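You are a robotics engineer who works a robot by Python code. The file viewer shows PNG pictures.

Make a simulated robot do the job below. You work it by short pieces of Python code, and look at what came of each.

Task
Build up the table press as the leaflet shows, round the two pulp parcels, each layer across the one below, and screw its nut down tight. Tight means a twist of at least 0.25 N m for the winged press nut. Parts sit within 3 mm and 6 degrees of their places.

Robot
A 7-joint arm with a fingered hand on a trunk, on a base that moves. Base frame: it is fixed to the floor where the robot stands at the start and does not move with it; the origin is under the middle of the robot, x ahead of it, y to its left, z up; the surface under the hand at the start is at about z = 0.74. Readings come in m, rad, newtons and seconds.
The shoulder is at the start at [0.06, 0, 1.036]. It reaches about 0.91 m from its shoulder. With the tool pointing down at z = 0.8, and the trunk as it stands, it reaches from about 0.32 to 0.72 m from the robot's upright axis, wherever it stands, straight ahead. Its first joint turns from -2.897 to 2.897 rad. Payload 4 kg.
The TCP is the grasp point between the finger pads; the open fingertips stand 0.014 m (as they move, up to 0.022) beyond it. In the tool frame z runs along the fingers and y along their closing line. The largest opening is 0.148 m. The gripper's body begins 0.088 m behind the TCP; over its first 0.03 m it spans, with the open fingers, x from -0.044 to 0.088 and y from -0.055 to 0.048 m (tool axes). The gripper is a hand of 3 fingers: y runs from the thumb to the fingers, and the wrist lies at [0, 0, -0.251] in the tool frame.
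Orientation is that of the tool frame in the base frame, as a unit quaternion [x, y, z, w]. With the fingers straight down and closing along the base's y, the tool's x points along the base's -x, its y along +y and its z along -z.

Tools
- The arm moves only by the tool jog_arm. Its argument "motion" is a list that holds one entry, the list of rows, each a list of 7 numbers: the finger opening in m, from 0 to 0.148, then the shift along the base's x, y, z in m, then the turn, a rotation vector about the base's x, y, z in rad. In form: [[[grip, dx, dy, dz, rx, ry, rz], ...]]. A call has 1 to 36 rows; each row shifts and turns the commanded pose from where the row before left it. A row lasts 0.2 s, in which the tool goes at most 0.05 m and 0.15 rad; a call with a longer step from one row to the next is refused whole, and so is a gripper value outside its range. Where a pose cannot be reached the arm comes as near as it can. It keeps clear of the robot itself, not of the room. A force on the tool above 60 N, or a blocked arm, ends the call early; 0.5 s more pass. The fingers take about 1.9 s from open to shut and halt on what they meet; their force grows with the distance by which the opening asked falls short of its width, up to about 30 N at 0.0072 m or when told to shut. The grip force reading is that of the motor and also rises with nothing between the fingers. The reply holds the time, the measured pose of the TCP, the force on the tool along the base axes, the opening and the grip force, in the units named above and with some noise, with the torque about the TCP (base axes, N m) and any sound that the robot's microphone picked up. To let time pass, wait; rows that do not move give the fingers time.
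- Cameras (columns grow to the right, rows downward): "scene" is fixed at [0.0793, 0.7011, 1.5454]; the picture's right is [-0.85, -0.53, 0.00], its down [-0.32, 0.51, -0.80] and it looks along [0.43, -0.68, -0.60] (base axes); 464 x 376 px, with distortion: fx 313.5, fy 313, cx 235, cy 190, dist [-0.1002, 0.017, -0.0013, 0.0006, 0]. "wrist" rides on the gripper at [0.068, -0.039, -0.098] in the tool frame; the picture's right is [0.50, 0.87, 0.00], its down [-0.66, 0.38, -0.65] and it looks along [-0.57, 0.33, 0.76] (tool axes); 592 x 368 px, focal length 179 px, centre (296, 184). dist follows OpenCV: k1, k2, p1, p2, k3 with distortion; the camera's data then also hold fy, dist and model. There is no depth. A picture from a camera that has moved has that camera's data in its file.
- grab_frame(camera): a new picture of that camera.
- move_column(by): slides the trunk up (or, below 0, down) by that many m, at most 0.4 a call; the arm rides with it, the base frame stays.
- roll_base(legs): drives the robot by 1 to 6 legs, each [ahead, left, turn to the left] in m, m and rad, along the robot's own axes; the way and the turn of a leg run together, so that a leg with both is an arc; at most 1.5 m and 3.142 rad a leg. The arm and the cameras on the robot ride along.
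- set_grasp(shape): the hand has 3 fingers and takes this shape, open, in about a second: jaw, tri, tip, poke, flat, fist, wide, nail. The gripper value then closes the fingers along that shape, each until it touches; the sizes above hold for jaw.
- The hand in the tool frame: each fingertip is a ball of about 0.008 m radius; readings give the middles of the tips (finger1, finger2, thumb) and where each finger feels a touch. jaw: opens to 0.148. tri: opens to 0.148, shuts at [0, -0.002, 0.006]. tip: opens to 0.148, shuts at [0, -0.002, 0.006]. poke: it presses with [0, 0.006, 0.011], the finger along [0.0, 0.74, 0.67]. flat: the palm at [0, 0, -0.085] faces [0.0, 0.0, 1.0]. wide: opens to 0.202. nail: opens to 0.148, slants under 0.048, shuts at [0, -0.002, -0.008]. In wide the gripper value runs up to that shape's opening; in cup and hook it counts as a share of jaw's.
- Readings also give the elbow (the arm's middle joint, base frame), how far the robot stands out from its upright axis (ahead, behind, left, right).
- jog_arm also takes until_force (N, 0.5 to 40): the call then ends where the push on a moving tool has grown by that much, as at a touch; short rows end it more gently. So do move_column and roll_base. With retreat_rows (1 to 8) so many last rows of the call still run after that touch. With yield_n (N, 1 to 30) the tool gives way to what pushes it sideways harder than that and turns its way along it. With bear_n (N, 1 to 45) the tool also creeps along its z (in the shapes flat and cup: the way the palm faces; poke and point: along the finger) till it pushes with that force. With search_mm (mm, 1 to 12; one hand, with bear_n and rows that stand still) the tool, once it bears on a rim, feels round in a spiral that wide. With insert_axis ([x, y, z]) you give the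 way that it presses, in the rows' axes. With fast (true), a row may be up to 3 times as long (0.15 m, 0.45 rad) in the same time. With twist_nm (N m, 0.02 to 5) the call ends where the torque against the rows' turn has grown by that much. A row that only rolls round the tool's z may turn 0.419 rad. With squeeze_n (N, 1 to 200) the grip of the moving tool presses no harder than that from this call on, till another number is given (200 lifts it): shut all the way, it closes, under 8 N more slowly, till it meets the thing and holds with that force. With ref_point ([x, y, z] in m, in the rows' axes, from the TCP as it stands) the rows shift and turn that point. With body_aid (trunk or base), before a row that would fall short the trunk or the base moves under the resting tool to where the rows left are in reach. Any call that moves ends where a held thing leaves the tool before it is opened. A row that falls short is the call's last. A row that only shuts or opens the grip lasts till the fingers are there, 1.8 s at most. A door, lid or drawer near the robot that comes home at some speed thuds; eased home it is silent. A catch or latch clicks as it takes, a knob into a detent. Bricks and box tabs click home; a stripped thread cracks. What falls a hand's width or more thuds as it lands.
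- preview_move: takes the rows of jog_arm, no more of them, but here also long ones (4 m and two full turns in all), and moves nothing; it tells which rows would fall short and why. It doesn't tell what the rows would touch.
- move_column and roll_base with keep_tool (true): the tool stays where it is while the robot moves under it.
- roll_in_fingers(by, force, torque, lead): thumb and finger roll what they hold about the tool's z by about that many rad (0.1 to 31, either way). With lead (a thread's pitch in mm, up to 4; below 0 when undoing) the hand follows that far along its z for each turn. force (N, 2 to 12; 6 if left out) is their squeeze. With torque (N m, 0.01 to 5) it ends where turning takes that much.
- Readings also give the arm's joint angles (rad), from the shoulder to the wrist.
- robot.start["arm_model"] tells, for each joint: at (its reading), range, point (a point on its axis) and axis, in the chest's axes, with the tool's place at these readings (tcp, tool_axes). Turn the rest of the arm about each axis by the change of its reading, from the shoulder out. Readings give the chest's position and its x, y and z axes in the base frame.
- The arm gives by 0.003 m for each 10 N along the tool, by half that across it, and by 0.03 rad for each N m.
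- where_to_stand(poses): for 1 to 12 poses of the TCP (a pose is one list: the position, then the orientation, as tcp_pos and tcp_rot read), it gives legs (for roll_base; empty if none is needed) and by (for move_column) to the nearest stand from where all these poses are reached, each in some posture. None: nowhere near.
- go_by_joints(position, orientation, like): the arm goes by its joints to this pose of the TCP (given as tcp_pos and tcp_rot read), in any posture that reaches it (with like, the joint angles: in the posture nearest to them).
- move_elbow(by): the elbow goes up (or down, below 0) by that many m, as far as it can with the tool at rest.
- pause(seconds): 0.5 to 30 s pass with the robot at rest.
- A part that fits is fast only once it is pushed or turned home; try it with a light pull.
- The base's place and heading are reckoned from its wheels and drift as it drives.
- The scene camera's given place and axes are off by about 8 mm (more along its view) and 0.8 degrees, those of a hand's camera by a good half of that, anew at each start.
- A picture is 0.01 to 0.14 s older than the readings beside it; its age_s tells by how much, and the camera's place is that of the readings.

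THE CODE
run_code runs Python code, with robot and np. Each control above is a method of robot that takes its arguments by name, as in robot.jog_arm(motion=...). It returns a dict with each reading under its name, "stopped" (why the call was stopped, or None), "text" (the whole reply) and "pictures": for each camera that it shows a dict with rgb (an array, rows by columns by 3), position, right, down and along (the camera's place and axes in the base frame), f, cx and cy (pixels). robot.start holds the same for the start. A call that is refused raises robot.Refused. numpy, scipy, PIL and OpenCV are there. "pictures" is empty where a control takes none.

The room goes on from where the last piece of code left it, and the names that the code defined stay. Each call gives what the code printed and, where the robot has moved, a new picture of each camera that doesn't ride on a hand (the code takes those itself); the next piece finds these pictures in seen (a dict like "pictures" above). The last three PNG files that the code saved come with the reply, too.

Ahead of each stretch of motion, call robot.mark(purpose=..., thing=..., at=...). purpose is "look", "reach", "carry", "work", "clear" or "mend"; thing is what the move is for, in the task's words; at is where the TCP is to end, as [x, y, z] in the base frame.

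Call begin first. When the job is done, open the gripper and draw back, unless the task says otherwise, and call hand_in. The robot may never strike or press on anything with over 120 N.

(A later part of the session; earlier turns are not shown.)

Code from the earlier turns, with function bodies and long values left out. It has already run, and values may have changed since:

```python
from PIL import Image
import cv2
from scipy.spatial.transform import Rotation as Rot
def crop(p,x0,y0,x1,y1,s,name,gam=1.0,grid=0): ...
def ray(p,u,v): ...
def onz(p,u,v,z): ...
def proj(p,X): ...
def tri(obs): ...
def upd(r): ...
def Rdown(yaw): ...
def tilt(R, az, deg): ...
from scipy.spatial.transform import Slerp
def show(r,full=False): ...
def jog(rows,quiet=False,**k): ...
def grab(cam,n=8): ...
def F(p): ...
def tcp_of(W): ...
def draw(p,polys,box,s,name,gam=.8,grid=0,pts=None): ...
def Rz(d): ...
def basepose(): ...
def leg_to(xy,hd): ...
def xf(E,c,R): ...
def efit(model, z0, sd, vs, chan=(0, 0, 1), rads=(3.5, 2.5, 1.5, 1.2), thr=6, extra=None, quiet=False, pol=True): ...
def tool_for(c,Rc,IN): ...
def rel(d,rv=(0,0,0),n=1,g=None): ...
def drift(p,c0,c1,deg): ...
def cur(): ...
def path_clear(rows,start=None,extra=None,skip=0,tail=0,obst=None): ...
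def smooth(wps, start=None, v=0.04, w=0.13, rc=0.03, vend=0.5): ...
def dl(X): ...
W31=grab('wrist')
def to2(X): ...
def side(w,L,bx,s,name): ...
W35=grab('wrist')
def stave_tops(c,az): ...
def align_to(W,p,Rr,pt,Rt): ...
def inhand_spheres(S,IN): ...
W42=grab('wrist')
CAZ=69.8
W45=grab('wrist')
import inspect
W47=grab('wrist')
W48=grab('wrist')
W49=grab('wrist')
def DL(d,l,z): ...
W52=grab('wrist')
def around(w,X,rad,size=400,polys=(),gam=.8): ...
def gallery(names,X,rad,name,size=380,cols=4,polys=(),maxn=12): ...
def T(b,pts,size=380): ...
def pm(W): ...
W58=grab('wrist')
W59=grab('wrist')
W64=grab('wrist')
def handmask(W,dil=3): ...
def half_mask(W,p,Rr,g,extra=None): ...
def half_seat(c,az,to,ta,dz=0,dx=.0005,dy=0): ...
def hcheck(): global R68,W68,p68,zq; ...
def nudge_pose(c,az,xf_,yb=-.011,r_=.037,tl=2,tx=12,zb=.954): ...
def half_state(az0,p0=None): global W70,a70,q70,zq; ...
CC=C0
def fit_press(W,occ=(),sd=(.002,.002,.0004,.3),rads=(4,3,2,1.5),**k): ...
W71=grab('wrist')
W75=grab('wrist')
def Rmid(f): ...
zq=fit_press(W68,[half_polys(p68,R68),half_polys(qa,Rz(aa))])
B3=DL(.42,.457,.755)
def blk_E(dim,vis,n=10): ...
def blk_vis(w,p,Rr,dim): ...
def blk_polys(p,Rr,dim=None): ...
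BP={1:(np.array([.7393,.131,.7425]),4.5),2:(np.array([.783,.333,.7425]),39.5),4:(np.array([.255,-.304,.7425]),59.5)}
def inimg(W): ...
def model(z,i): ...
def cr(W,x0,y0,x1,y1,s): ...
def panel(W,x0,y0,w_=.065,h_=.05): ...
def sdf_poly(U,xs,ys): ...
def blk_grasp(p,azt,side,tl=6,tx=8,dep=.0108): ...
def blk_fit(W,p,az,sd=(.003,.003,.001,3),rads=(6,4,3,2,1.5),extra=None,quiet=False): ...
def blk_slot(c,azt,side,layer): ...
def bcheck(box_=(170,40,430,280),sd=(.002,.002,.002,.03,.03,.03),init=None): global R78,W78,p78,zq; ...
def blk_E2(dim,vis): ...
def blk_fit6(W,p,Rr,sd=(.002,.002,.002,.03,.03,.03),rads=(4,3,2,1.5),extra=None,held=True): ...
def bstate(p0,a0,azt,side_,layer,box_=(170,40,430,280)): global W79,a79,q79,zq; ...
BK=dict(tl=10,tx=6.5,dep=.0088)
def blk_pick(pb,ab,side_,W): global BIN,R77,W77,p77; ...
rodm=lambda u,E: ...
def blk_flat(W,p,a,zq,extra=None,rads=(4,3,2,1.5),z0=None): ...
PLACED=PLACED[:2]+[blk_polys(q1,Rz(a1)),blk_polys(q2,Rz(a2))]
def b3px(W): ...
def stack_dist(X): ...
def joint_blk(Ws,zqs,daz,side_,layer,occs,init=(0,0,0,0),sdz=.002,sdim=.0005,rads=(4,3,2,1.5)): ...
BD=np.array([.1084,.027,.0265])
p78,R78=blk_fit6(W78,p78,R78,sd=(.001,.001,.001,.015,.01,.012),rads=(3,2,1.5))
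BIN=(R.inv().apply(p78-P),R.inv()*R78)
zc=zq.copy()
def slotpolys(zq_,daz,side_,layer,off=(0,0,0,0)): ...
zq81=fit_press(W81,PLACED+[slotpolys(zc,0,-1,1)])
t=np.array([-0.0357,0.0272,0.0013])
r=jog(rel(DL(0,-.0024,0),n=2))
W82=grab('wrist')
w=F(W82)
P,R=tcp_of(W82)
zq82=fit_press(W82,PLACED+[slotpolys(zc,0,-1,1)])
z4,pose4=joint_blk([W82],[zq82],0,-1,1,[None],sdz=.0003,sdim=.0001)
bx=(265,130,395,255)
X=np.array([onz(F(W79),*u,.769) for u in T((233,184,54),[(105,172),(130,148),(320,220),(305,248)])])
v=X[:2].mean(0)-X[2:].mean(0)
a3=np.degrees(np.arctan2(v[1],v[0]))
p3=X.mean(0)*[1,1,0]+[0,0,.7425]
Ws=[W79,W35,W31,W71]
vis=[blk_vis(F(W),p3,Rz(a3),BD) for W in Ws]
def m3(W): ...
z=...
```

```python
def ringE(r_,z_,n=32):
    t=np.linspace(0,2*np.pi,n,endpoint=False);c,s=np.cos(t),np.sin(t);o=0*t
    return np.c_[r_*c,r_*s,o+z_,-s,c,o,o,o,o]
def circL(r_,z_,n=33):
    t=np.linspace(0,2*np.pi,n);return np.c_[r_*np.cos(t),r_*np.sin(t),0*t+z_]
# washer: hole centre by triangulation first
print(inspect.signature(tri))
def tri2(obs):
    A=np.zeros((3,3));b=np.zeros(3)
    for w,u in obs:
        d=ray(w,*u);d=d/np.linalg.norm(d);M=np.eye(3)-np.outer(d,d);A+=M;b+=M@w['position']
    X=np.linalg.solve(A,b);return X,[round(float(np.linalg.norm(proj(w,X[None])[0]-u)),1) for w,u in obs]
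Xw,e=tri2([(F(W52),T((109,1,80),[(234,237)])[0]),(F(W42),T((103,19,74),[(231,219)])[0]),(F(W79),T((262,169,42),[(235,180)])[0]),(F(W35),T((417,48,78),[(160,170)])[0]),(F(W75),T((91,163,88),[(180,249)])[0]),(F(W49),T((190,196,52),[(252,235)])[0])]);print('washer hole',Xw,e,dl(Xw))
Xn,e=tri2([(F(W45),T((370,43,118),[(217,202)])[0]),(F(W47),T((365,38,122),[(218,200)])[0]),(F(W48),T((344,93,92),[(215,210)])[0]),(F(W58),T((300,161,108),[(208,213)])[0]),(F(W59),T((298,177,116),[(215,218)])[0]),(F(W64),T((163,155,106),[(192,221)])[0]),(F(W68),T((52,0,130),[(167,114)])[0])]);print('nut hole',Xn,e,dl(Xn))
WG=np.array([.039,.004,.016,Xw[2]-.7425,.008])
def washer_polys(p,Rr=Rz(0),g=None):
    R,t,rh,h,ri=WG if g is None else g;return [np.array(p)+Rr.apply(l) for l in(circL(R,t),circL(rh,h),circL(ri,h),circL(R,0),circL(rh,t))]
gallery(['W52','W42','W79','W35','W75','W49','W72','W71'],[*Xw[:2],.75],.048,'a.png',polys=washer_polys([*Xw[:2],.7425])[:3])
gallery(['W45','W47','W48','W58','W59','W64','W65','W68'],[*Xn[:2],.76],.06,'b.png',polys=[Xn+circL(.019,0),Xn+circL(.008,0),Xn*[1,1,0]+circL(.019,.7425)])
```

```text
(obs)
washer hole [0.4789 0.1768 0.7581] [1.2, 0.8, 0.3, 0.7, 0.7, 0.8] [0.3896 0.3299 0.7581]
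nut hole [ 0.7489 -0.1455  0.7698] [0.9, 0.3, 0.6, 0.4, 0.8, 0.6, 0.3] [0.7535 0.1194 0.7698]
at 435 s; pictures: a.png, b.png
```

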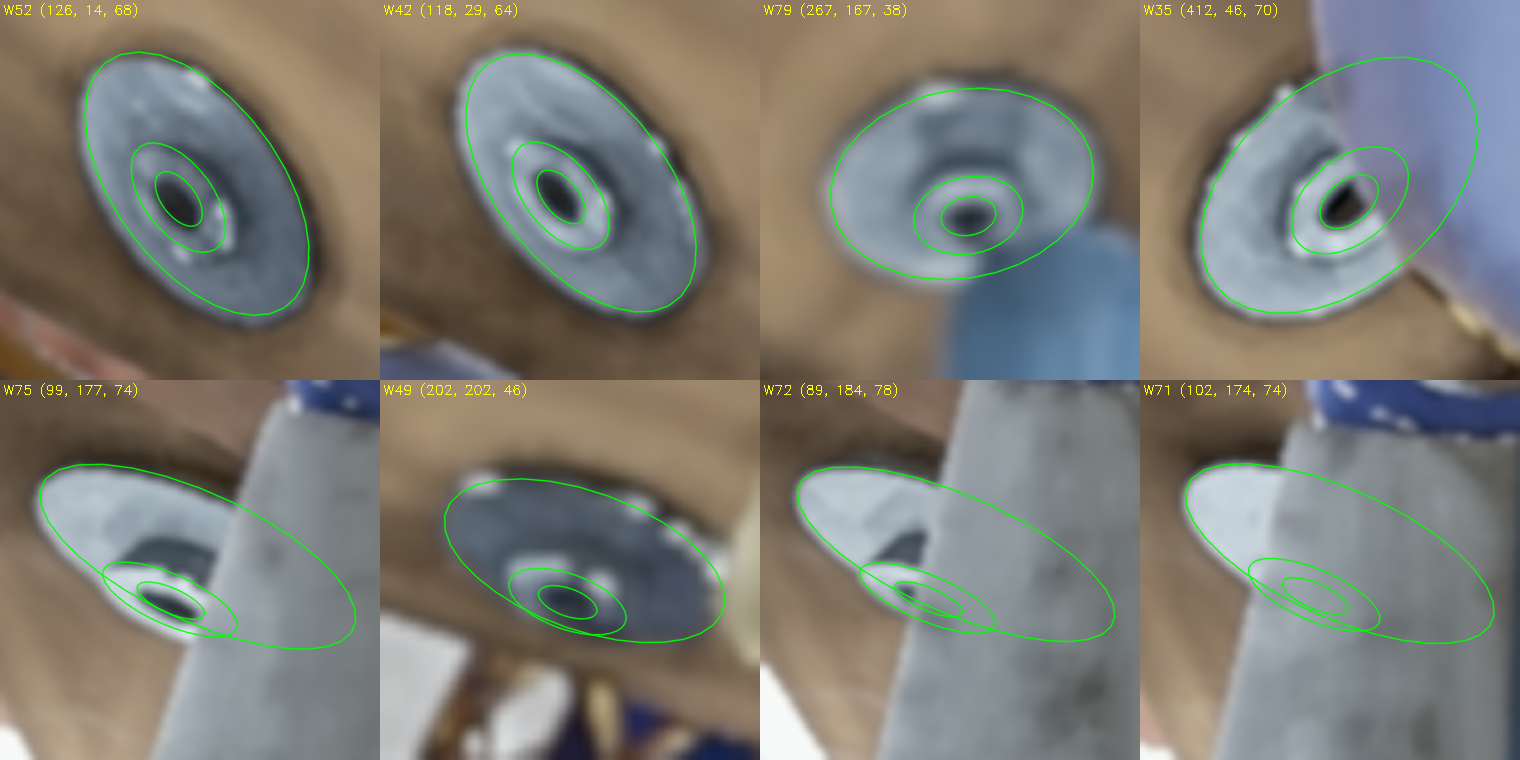

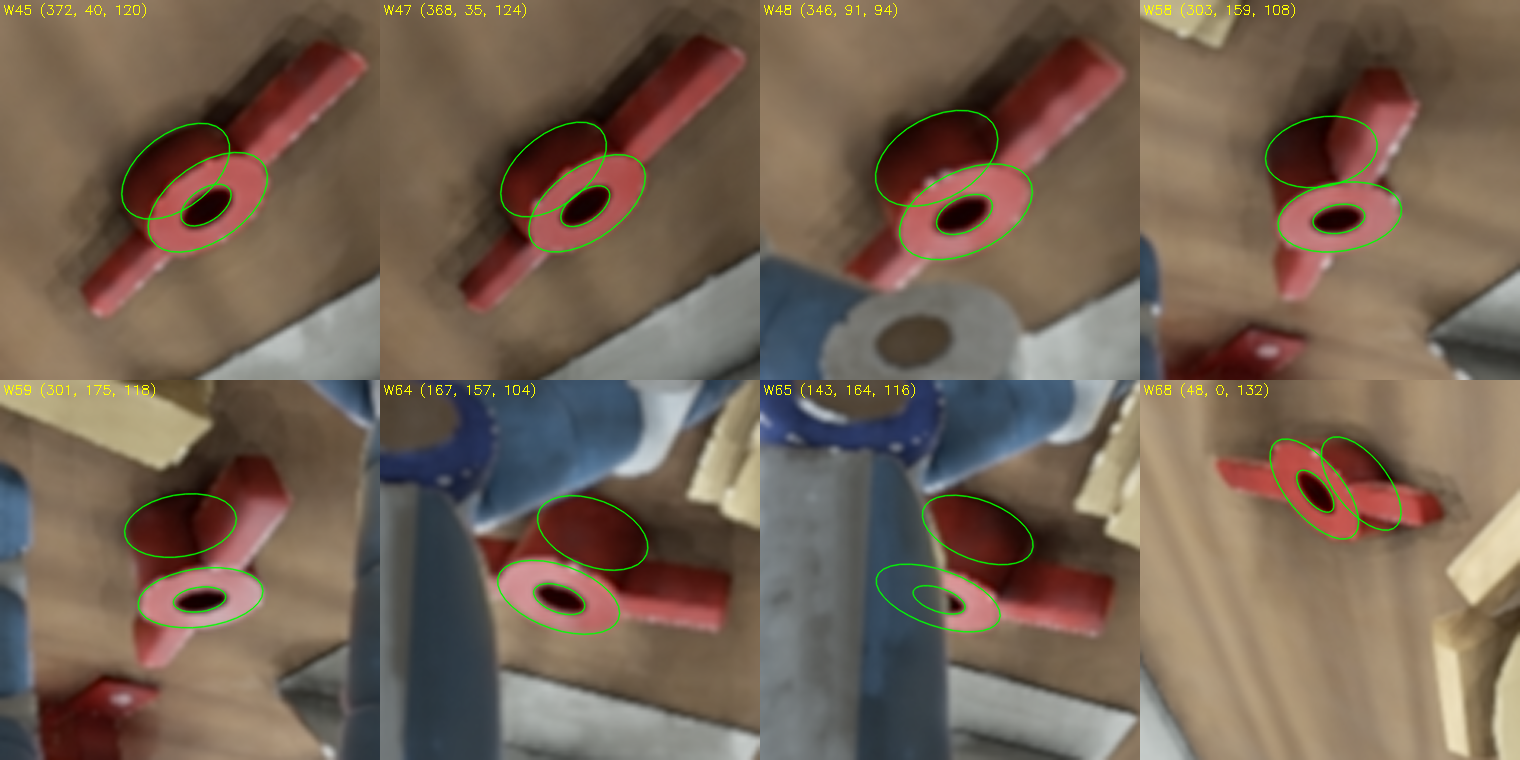

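```python
P,R=cur();Rp=tilt(Rdown(-172),CAZ+180,10)
r1=rel(DL(0,.008,.002))+rel(DL(0,.02,.01));P1=P+np.array(r1)[:,1:4].sum(0)
rows=r1+smooth([(DL(.505,.215,1.02),Rp,.047)],start=(P1,R),v=.035)
print(robot.preview_move(motion=[rows])['text'])
robot.mark(purpose='clear',thing='block',at=list(map(float,DL(.505,.215,1.02))))
r=jog(rows)
W83=grab('wrist');w=F(W83)
zq83=fit_press(W83,PLACED+[slotpolys(zc,0,-1,1)])
z4,pose4=joint_blk([W83,W82],[zq83,zq82],0,-1,1,[None,None],sdz=.001,sdim=.0003)
z2,pose2=joint_blk([W83],[zq83],-90,1,0,[[blk_polys(*pose4(z4,0))]],init=(0,.0005,0,1.3),sdz=.0002,sdim=.0001)
o=around(w,[*CC[:2],.97],.075,760,blk_polys(*pose4(z4,0))+blk_polys(*pose2(z2,0))+stave_tops(zq83[:3],zq83[3]),gam=.6)[0]
Image.fromarray(np.hstack([o,around(w,[*CC[:2],.97],.075,760,gam=.6)[0]])).save('a.png')
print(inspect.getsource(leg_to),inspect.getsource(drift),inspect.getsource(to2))
```

```text
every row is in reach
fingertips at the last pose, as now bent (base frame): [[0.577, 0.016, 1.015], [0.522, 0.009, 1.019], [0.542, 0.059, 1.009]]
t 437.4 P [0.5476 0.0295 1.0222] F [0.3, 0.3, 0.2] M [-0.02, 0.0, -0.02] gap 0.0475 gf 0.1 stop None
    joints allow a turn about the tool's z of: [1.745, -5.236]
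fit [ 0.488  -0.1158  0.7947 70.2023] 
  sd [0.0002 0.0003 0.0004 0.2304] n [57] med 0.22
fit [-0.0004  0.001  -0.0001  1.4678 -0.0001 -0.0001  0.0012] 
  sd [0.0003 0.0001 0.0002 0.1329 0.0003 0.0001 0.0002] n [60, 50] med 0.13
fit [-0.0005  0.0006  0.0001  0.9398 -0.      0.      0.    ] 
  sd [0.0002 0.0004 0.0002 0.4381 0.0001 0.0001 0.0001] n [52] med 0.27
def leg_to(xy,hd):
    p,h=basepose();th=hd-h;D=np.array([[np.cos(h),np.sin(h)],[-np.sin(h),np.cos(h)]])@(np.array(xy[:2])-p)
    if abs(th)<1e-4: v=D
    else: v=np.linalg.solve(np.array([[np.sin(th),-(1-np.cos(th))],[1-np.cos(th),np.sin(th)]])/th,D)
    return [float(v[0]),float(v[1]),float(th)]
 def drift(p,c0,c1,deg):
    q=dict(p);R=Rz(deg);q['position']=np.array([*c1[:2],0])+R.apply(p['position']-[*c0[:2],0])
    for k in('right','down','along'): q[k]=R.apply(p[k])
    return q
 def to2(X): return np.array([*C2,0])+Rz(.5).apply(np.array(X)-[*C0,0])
at 437 s; pictures: scene, a.png
```

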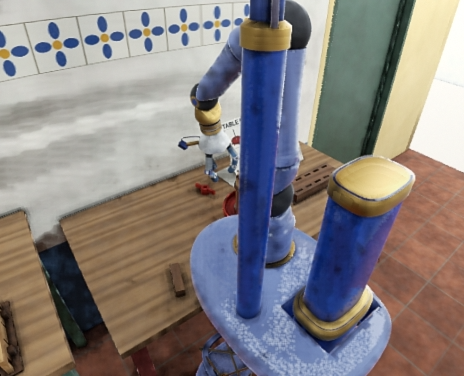

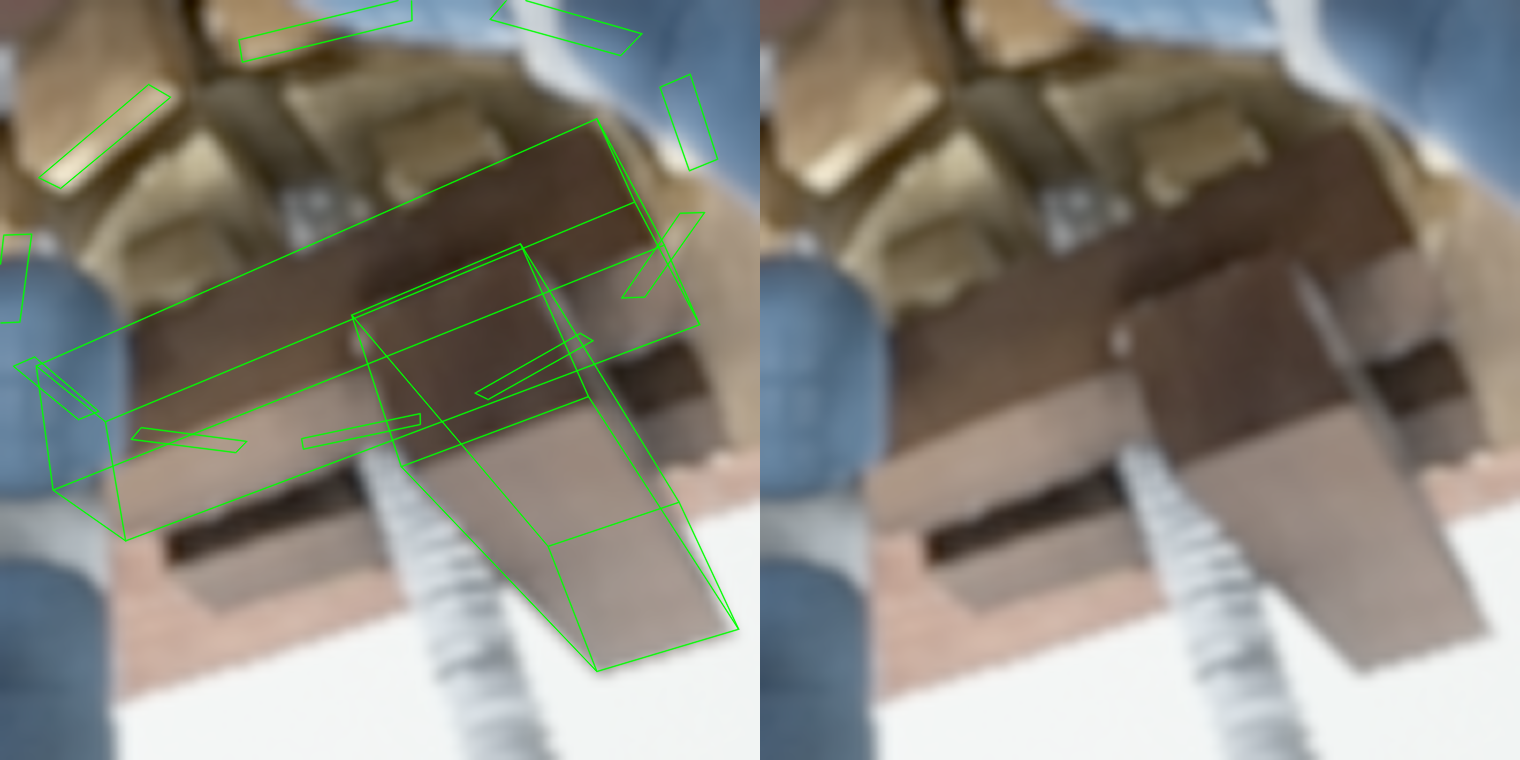

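```python
Pg,Rg=blk_grasp(BP[3][0],BP[3][1]+180,1,**BK)
leg=leg_to(DL(.075,.15,0),-.35);print(leg)
robot.mark(purpose='reach',thing='block',at=list(map(float,Pg)))
r=upd(robot.roll_base(legs=[leg],keep_tool=True));show(r);print(basepose())
W84=grab('wrist');w=F(W84)
zq84=fit_press(W84,PLACED+[slotpolys(zc,0,-1,1)],sd=(.005,.005,.0004,.6),rads=(6,4,3,2,1.5))
z4,pose4=joint_blk([W84],[zq84],0,-1,1,[None],init=(0,.001,0,1.4),sdz=.0003,sdim=.0003)
o=around(w,[*CC[:2],.93],.11,760,blk_polys(*pose4(z4,0))+stave_tops(zq84[:3],zq84[3]),gam=.6)[0]
Image.fromarray(o).save('a.png')
```

```text
[-0.09424550815706739, -0.11924361247580889, 0.0]
t 441.0 P [0.5481 0.0293 1.0194] F [0.3, 0.9, 0.9] M [-0.03, 0.02, -0.02] gap 0.0475 gf 0.0 stop None
(array([0.1251, 0.114 ]), -0.344)
fit [ 0.4887 -0.116   0.7953 73.4319] 
  sd [0.0002 0.0004 0.0005 0.2496] n [55] med 0.21
fit [-0.0022  0.0015  0.     -2.2309 -0.     -0.0001  0.001 ] 
  sd [0.0006 0.0001 0.0003 0.1497 0.0003 0.0002 0.0002] n [82] med 0.17
at 441 s; pictures: scene, a.png
```

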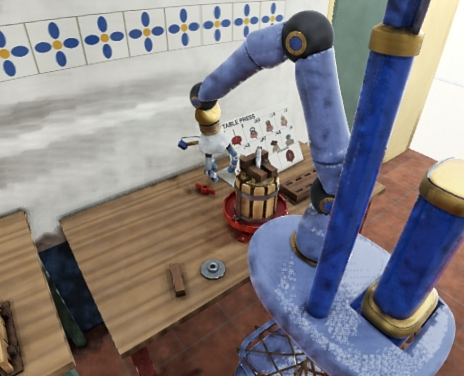

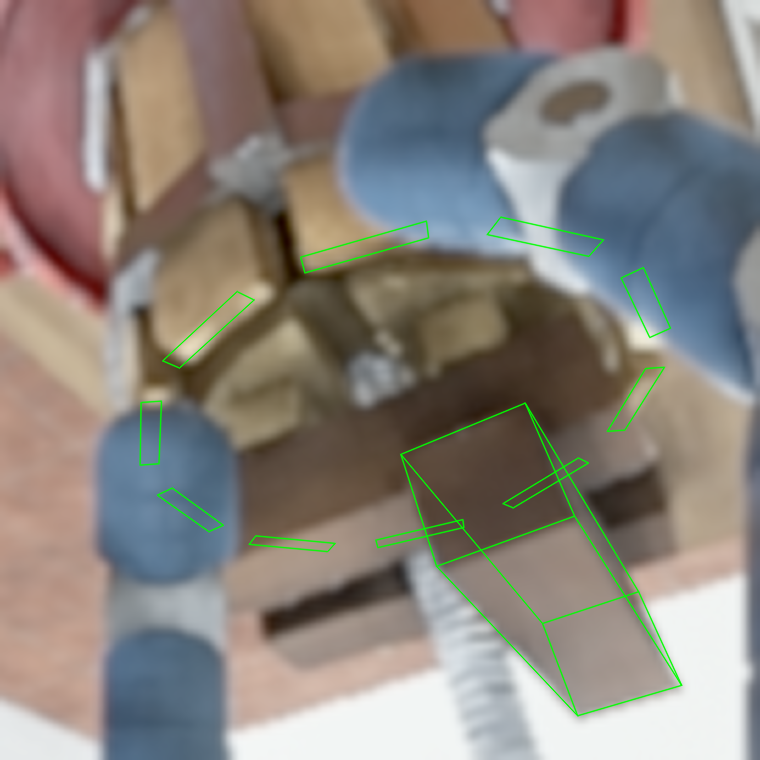

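```python
CAZ=69.6;P,R=cur();azt3=BP[3][1]+180
Rm=Slerp([0,1],Rot.concatenate([R,Rg]))([.85])
rows=smooth([(Pg+DL(.01,-.02,.08),Rm[0],.047),(Pg+[0,0,.032],Rg,.047)],v=.042)
print(robot.preview_move(motion=[rows])['text'])
r=jog(rows)
W76=grab('wrist');w=F(W76);pb,ab=blk_fit(W76,BP[3][0],azt3,sd=(.004,.004,.001,3),rads=(8,5,3,2,1.5))
side(w,blk_polys(pb,Rz(ab)),(190,60,430,280),3.2,'a.png')
```

```text
every row is in reach
fingertips at the last pose, as now bent (base frame): [[0.544, 0.311, 0.798], [0.51, 0.269, 0.793], [0.491, 0.32, 0.786]]
t 443.7 P [0.5148 0.2989 0.7966] F [0.6, 0.6, -0.1] M [0.01, 0.0, 0.02] gap 0.0477 gf 0.0 stop None
    joints allow a turn about the tool's z of: [2.967, -5.76]
fit [  0.5413   0.278    0.7428 140.2455] 
  sd [0.0002 0.0004 0.0004 0.2508] n [25] med 0.15
at 444 s; pictures: scene, a.png
```

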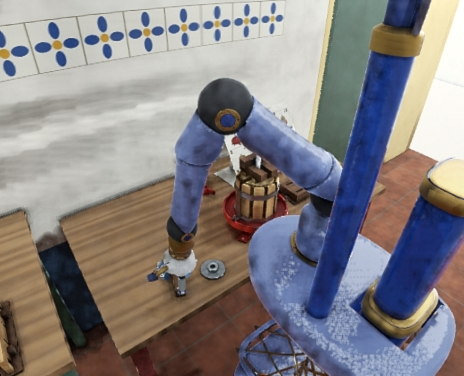

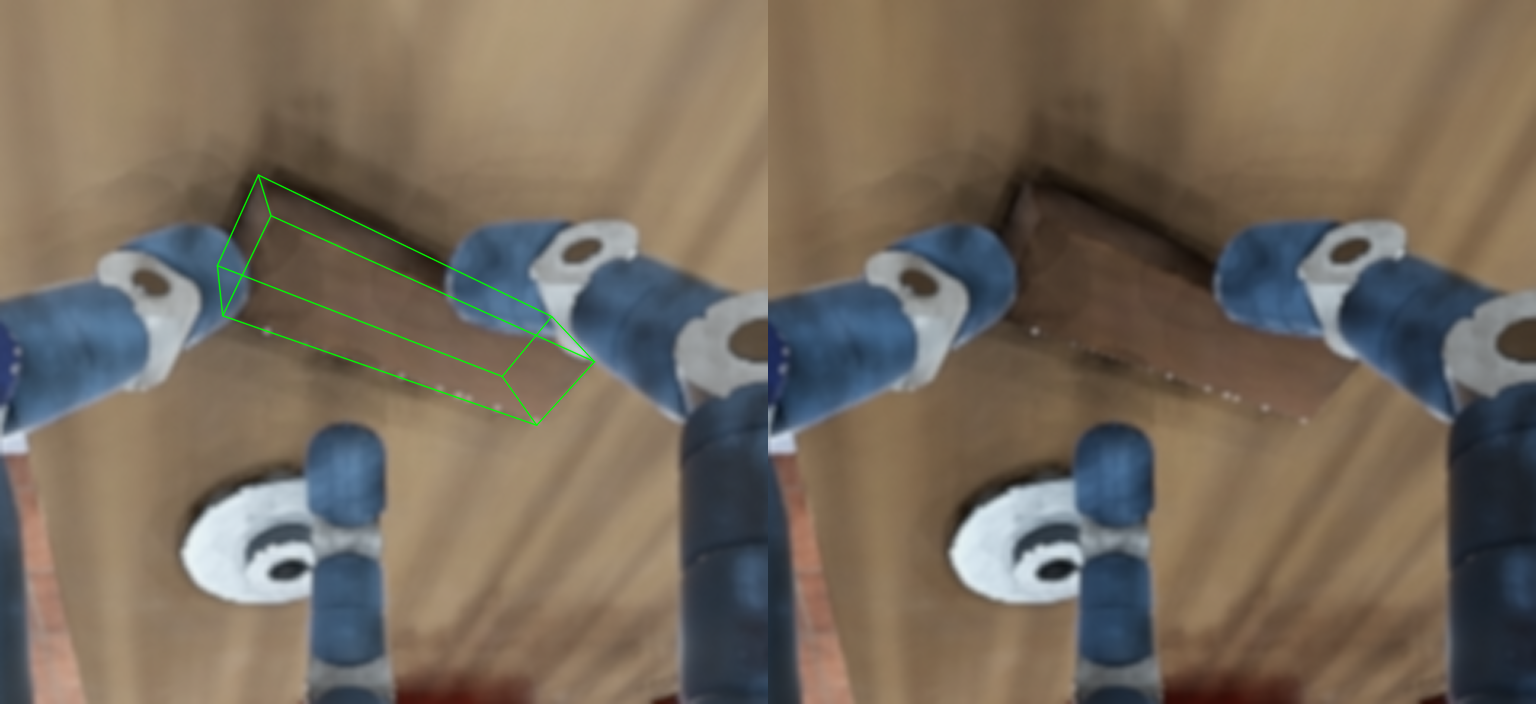

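```python
BK=dict(tl=10,tx=9.5,dep=.0092)
blk_pick(pb,ab,1,W76)
BS=np.array([[x,y,z,.002] for x in np.linspace(-.052,.052,14) for y in(-.0115,.0115) for z in(.002,.0245)])
ex=inhand_spheres(BS,BIN);Pseat,Rw=tool_for(blk_slot(CC,CAZ,1,1),Rz(CAZ),BIN);P,R=cur()
Rm=Slerp([0,1],Rot.concatenate([R,Rw]))([.05,.8])
wps=[(P+DL(.003,-.01,.06),Rm[0],None),(Pseat+DL(-.035,.14,.025),Rm[1],None),(Pseat+DL(-.025,.025,.032),Rw,None),(Pseat+DL(-.005,.001,.022),Rw,None)]
rows=rel([0,0,.006])+smooth(wps,start=(P+[0,0,.006],R),v=.036);print(len(rows),path_clear([[.028]+r_[1:] for r_ in rows],extra=ex).min())
print(path_clear([[.028]+r_[1:] for r_ in rows],extra=ex,obst=stack_dist).min())
print(robot.preview_move(motion=[rows])['text'])
```

```text
[-0.0052  0.0023 -0.0324] [ 0.0375 -0.032  -0.0094]
t 444.6 P [0.5085 0.3026 0.7654] F [1.5, 0.9, 0.3] M [-0.02, 0.03, 0.0] gap 0.0477 gf 0.0 stop None
    joints allow a turn about the tool's z of: [3.665, -4.363]
t 446.6 P [0.5087 0.3026 0.7657] F [0.7, 0.3, -0.5] M [0.01, -0.05, 0.01] gap 0.0294 gf 10.5 stop None
    mean force: [-0.04, 0.07, 0.11]
    touch: [[0.013, 0.0107, 0.0039], [-0.0148, 0.0103, 0.0061], [0.0004, -0.0129, 0.0056]]
    joints allow a turn about the tool's z of: [3.665, -4.363]
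[[0.0192, 0.0099, 0.0049], [-0.0199, 0.011, 0.0056], [-0.0001, -0.0179, 0.0052]]
fit [ 0.5189  0.2945  0.7643  0.0031 -0.0054  0.014 ] 
  sd [0.0002 0.0005 0.0009 0.0106 0.0107 0.0091] n [34] med 0.15
block [0.5424 0.2757 0.7464] [ -0.3361   0.1253 141.0452] tips [[0.0316, -0.0189, 0.0201], [0.031, 0.0197, 0.0137], [0.0592, -0.001, 0.0121]]
17 0.009063638790681417
0.022000000000000658
every row is in reach
fingertips at the last pose, as now bent (base frame): [[0.489, -0.081, 1.027], [0.453, -0.068, 1.021], [0.482, -0.048, 1.019]]
at 447 s; pictures: scene, a.png
```

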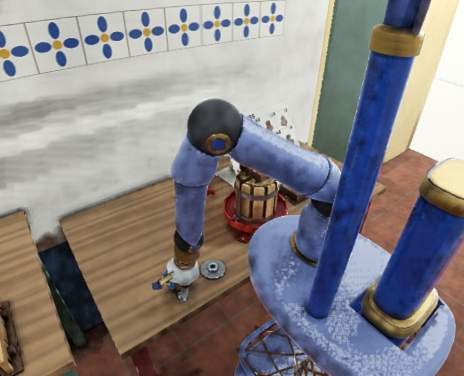

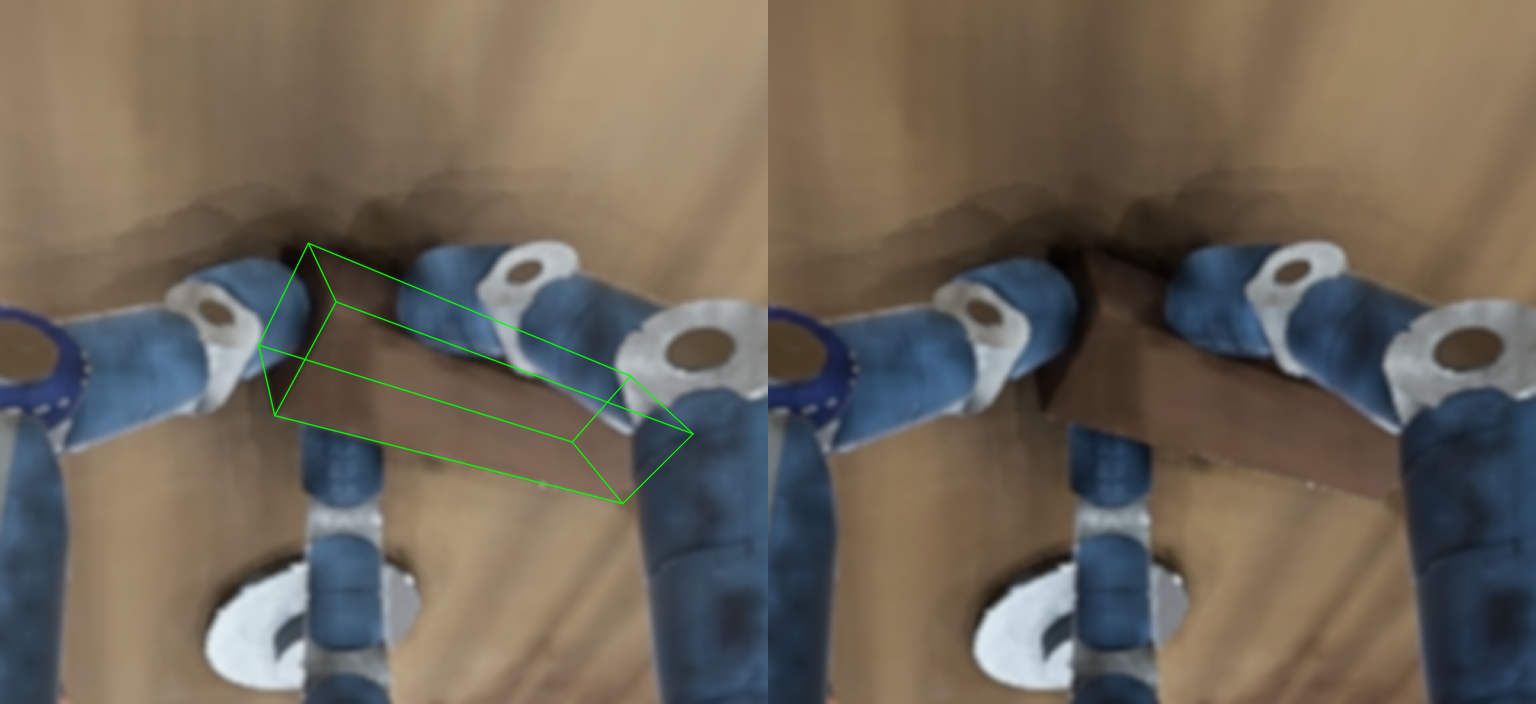

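```python
PLACED=PLACED[:3]+[slotpolys(zc,-90,1,0),slotpolys(zc,0,-1,1)]
robot.mark(purpose='carry',thing='block',at=list(map(float,Pseat)))
r=jog(rows)
bcheck(sd=(.001,.001,.0015,.03,.025,.02));print(Rz(-zq[3]).apply(p78-blk_slot(zq,zq[3],1,1)))
W85=W78;zq85=zq.copy();w=F(W78)
z4,pose4=joint_blk([W85],[zq85],0,-1,1,[[blk_polys(p78,R78)]],init=(0,.001,0,1.4),sdz=.0003,sdim=.0003)
side(w,blk_polys(p78,R78)+stave_tops(zq[:3],zq[3])+blk_polys(*pose4(z4,0)),(190,20,450,260),3,'a.png')
```

```text
t 450.5 P [ 0.4743 -0.0625  1.0278] F [-0.4, 0.5, -0.4] M [0.01, -0.02, 0.04] gap 0.029 gf 14.5 stop None
    touch: [[0.0122, 0.0107, 0.0041], [-0.0153, 0.0113, 0.0052], [0.0003, -0.0114, 0.0046]]
    joints allow a turn about the tool's z of: [1.047, -5.585]
fit [ 0.4706 -0.0764  1.0242 -0.014  -0.0758  0.0086] 
  sd [0.0006 0.0002 0.0009 0.0113 0.0109 0.0095] n [38] med 0.18
block [ 0.4619 -0.1048  1.0058] [-4.5369 -0.9448 70.2085] tips [[0.0329, -0.0181, 0.0206], [0.0335, 0.019, 0.0162], [0.0604, -0.0014, 0.0138]]
vs. BIN [-0.0022 -0.0008 -0.0014] [-4.3508 -0.7608  0.5087]
fit [ 0.4883 -0.1136  0.7944 69.6589] 
  sd [0.0001 0.0001 0.0002 0.1308] n [90] med 0.55
[-0.0009  0.0035  0.0198]
fit [-0.0004  0.001   0.0001  1.3737  0.      0.0011  0.0007] 
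  sd [0.0002 0.0001 0.0003 0.0946 0.0003 0.0001 0.0004] n [65] med 0.26
at 450 s; pictures: scene, a.png
```

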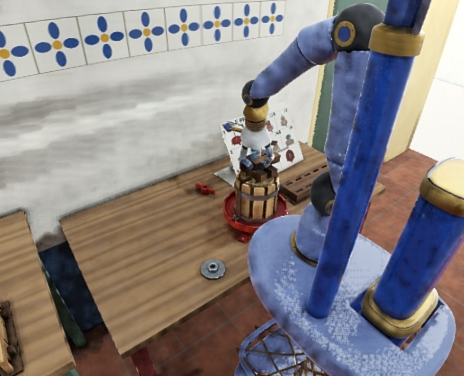

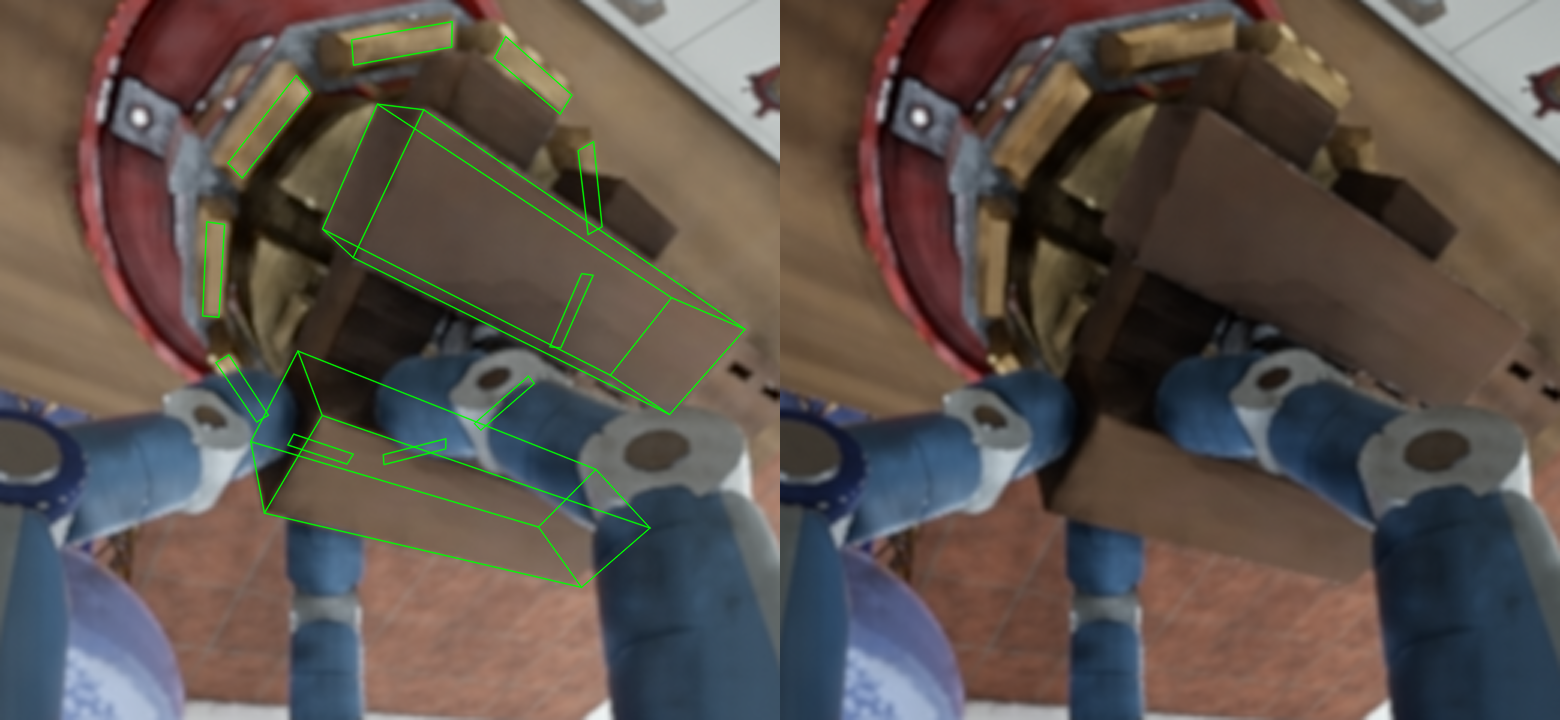

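```python
P,R=tcp_of(W78);BIN=(R.inv().apply(p78-P),R.inv()*R78)
pt=blk_slot(zq,zq[3],1,1)+[0,0,zq[2]-.7945+.006]+DL(.0007,0,0);Rt=Rz(zq[3])*Rot.from_euler('xy',[-2,0],degrees=True)
d,rv=align_to(W78,p78,R78,pt,Rt);print(d,rv)
r=jog(rel(d*[1,1,.4],rv,1)+rel(d*[0,0,.6]))
if not r['stopped']: r=jog(rel([0,0,-.009],n=4),until_force=3)
bcheck(sd=(.001,.001,.001,.02,.015,.015));print(Rz(-zq[3]).apply(p78-blk_slot(zq,zq[3],1,1)))
```

```text
[ 0.0057 -0.0007 -0.0146] [-0.0003  0.0472 -0.0092]
t 451.2 P [ 0.4805 -0.0642  1.012 ] F [0.5, -0.3, 0.1] M [0.02, 0.01, 0.02] gap 0.0282 gf 15.1 stop None
    touch: [[0.0128, 0.0116, 0.0039], [-0.0154, 0.0111, 0.0047], [0.0002, -0.0111, 0.0052]]
    joints allow a turn about the tool's z of: [1.222, -4.712]
t 452.4 P [ 0.4815 -0.0643  1.0098] F [-0.3, 0.0, -1.3] M [0.01, -0.02, 0.01] gap 0.0282 gf 14.8 stop stopped in row 4: the force on the tool changed by as much as was asked; the commanded pose now lies on the row's line, as far along as the tool got
    touch: [[0.0132, 0.0103, 0.0041], [-0.0141, 0.0118, 0.0048], [0.0003, -0.0112, 0.0056]]
    joints allow a turn about the tool's z of: [1.222, -4.712]
    stopped in row 4: the force on the tool changed by as much as was asked; the commanded pose now lies on the row's line, as far along as the tool got
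fit [ 0.4763 -0.0786  1.0068 -0.0034  0.0258  0.0028] 
  sd [0.0004 0.0002 0.0005 0.0091 0.0081 0.0073] n [34] med 0.12
block [ 0.4662 -0.1071  0.9891] [-1.0735  0.6308 69.7544] tips [[0.0333, -0.0198, 0.0207], [0.0341, 0.0185, 0.0178], [0.0609, -0.0013, 0.0145]]
vs. BIN [-0.0004  0.0001  0.0002] [1.3167 0.69   0.1904]
fit [ 0.489  -0.1156  0.7974 70.7225] 
  sd [0.0001 0.0001 0.0003 0.1174] n [77] med 0.35
[0.0005 0.     0.0031]
at 452 s; pictures: scene, a.png
```

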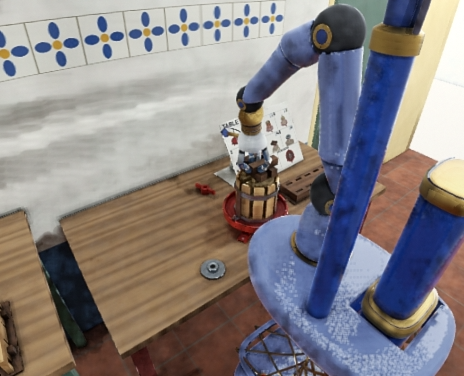

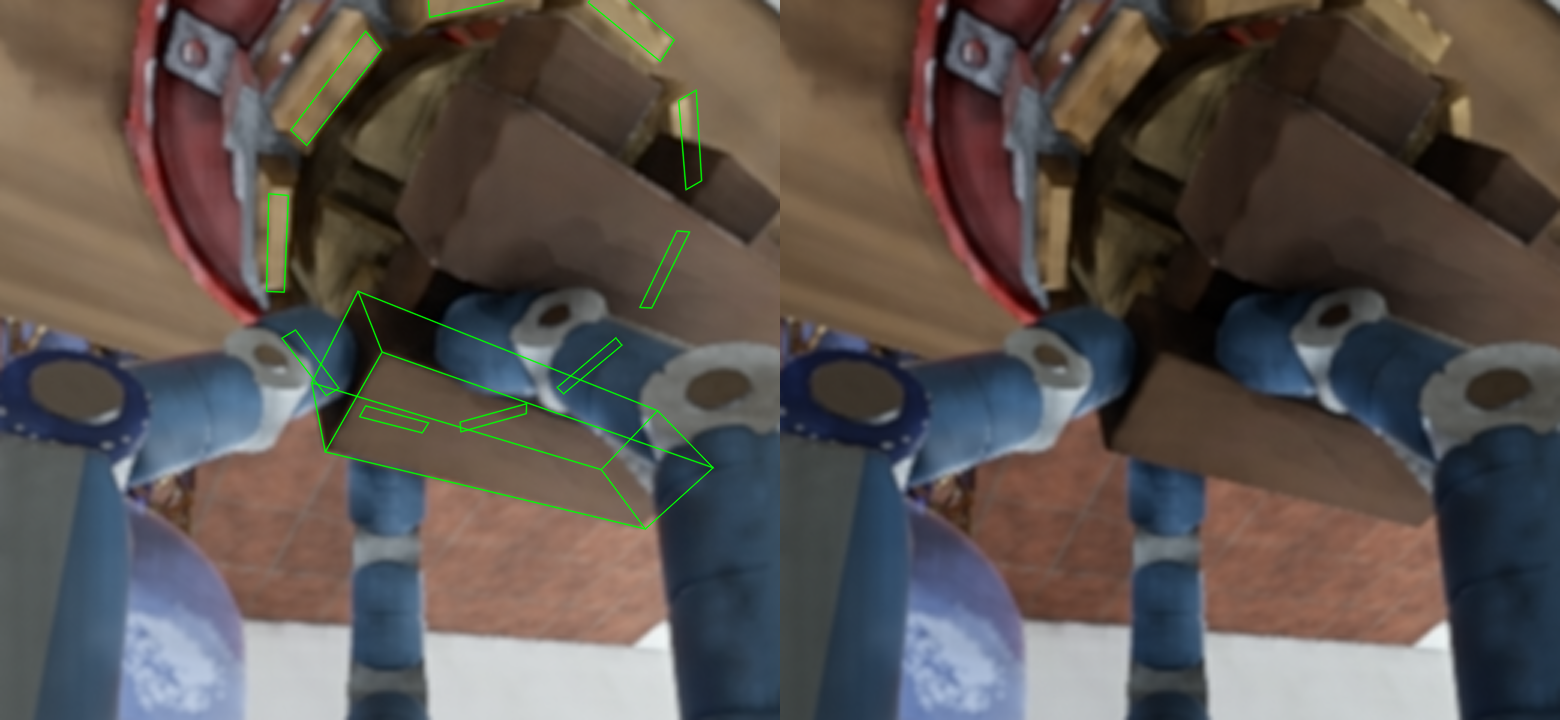

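```python
P,R=cur()
robot.mark(purpose='clear',thing='block',at=list(map(float,P+[0,0,.05])))
r=jog(rel([0,0,0],n=1,g=0),squeeze_n=4)
r=jog(rel([0,0,.0003],g=.035)+rel(DL(0,.0005,.006),g=.035)+rel(DL(-.001,.002,.014),g=.037)+rel(DL(-.01,.012,.03),g=.046))
W86=grab('wrist');w=F(W86)
zq86=fit_press(W86,PLACED+[slotpolys(zc,0,1,1)])
z3,pose3=joint_blk([W86],[zq86],0,1,1,[None],sdz=.0002,sdim=.0002)
z4,pose4=joint_blk([W86],[zq86],0,-1,1,[[blk_polys(*pose3(z3,0))]],init=(0,.001,0,1.4),sdz=.0002,sdim=.0002)
side(w,blk_polys(*pose3(z3,0))+stave_tops(zq86[:3],zq86[3])+blk_polys(*pose4(z4,0)),(220,20,460,240),3.2,'a.png')
```

```text
t 453.1 P [ 0.4803 -0.0643  1.0095] F [-0.1, 0.1, 1.6] M [0.0, 0.02, 0.03] gap 0.0293 gf 5.6 stop None
    mean force: [0.11, -0.08, 0.18]
    touch: [[0.0137, 0.0119, 0.0046], [-0.0138, 0.0119, 0.0055], [-0.0002, -0.0108, 0.0054]]
    joints allow a turn about the tool's z of: [1.222, -4.712]
t 454.8 P [ 0.4738 -0.0475  1.0591] F [0.8, 0.1, 0.1] M [-0.01, 0.01, 0.0] gap 0.045 gf 0.1 stop None
    joints allow a turn about the tool's z of: [1.047, -5.76]
fit [ 0.487  -0.115   0.7946 69.547 ] 
  sd [0.0001 0.0002 0.0003 0.1346] n [95] med 0.43
fit [-0.0014  0.0013  0.     -0.8473 -0.      0.0003  0.0001] 
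  sd [0.0002 0.0001 0.0002 0.1957 0.0002 0.0002 0.0002] n [57] med 0.25
fit [ 0.001   0.0006 -0.      0.4239 -0.      0.0009  0.003 ] 
  sd [0.0002 0.0001 0.0002 0.0976 0.0002 0.0001 0.0004] n [64] med 0.16
at 455 s; pictures: scene, a.png
```

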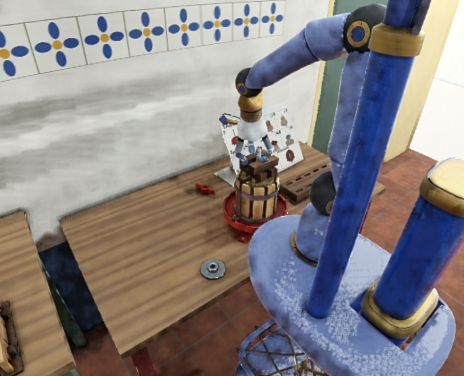

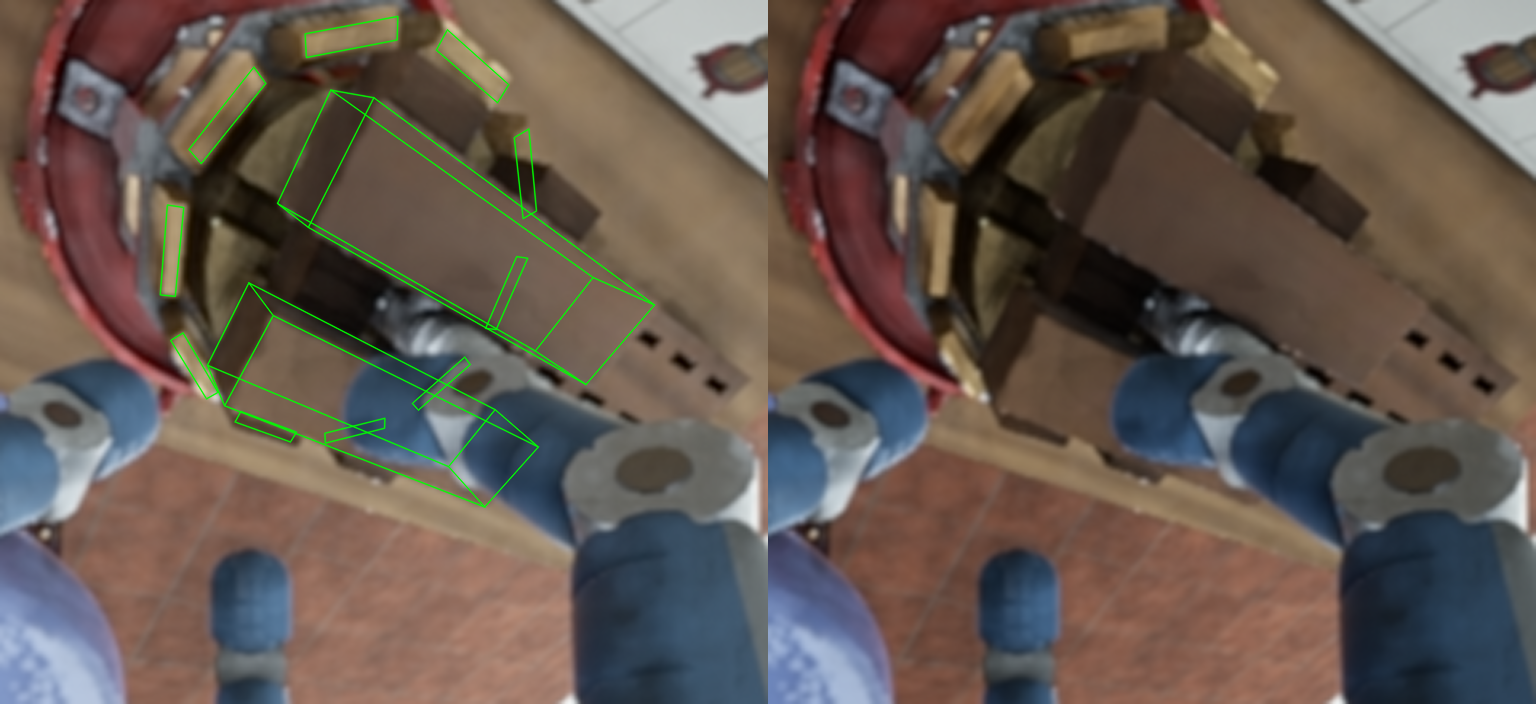

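```python
PW=np.array([Xw[0]-.001,Xw[1]+.001,.7425]);Rv=Rdown(-165)
Pg=PW+[0,0,.018];P,R=cur()
rows=smooth([(DL(.435,.215,1.02),tilt(Rv,CAZ+180,5),.052)],v=.035)
robot.mark(purpose='reach',thing='washer',at=list(map(float,Pg)))
r=jog(rows)
W87=grab('wrist');w=F(W87)
zq87=fit_press(W87,PLACED+[slotpolys(zc,0,1,1)])
z3,pose3=joint_blk([W87],[zq87],0,1,1,[None],sdz=.0002,sdim=.0002)
z4,pose4=joint_blk([W87],[zq87],0,-1,1,[None],init=(0,.001,0,1.4),sdz=.0002,sdim=.0002)
L=blk_polys(*pose3(z3,0))+stave_tops(zq87[:3],zq87[3])+blk_polys(*pose4(z4,0))
Image.fromarray(np.hstack([around(w,[*CC[:2],.97],.085,760,L,gam=.6)[0],around(w,[*CC[:2],.97],.085,760,gam=.6)[0]])).save('a.png')
```

```text
t 456.8 P [0.4826 0.0551 1.0201] F [-0.1, 0.4, 0.2] M [0.03, -0.01, 0.0] gap 0.051 gf 0.2 stop None
    joints allow a turn about the tool's z of: [1.745, -4.189]
fit [ 0.4891 -0.114   0.7959 69.7702] 
  sd [0.0001 0.0003 0.0003 0.3423] n [89] med 0.26
fit [-0.0015  0.0014  0.     -0.5285 -0.      0.0009  0.0008] 
  sd [0.0004 0.0002 0.0002 0.1584 0.0002 0.0004 0.0002] n [52] med 0.12
numpy/_core/fromnumeric.py:3860: RuntimeWarning: Mean of empty slice.
  return _methods._mean(a, axis=axis, dtype=dtype,
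numpy/_core/_methods.py:144: RuntimeWarning: invalid value encountered in scalar divide
  ret = ret.dtype.type(ret / rcount)
fit [0.    0.001 0.    1.4   0.    0.    0.   ] 
  sd [0.002  0.002  0.0002 2.     0.0002 0.0002 0.0002] n [0] med nan
at 457 s; pictures: scene, a.png
```

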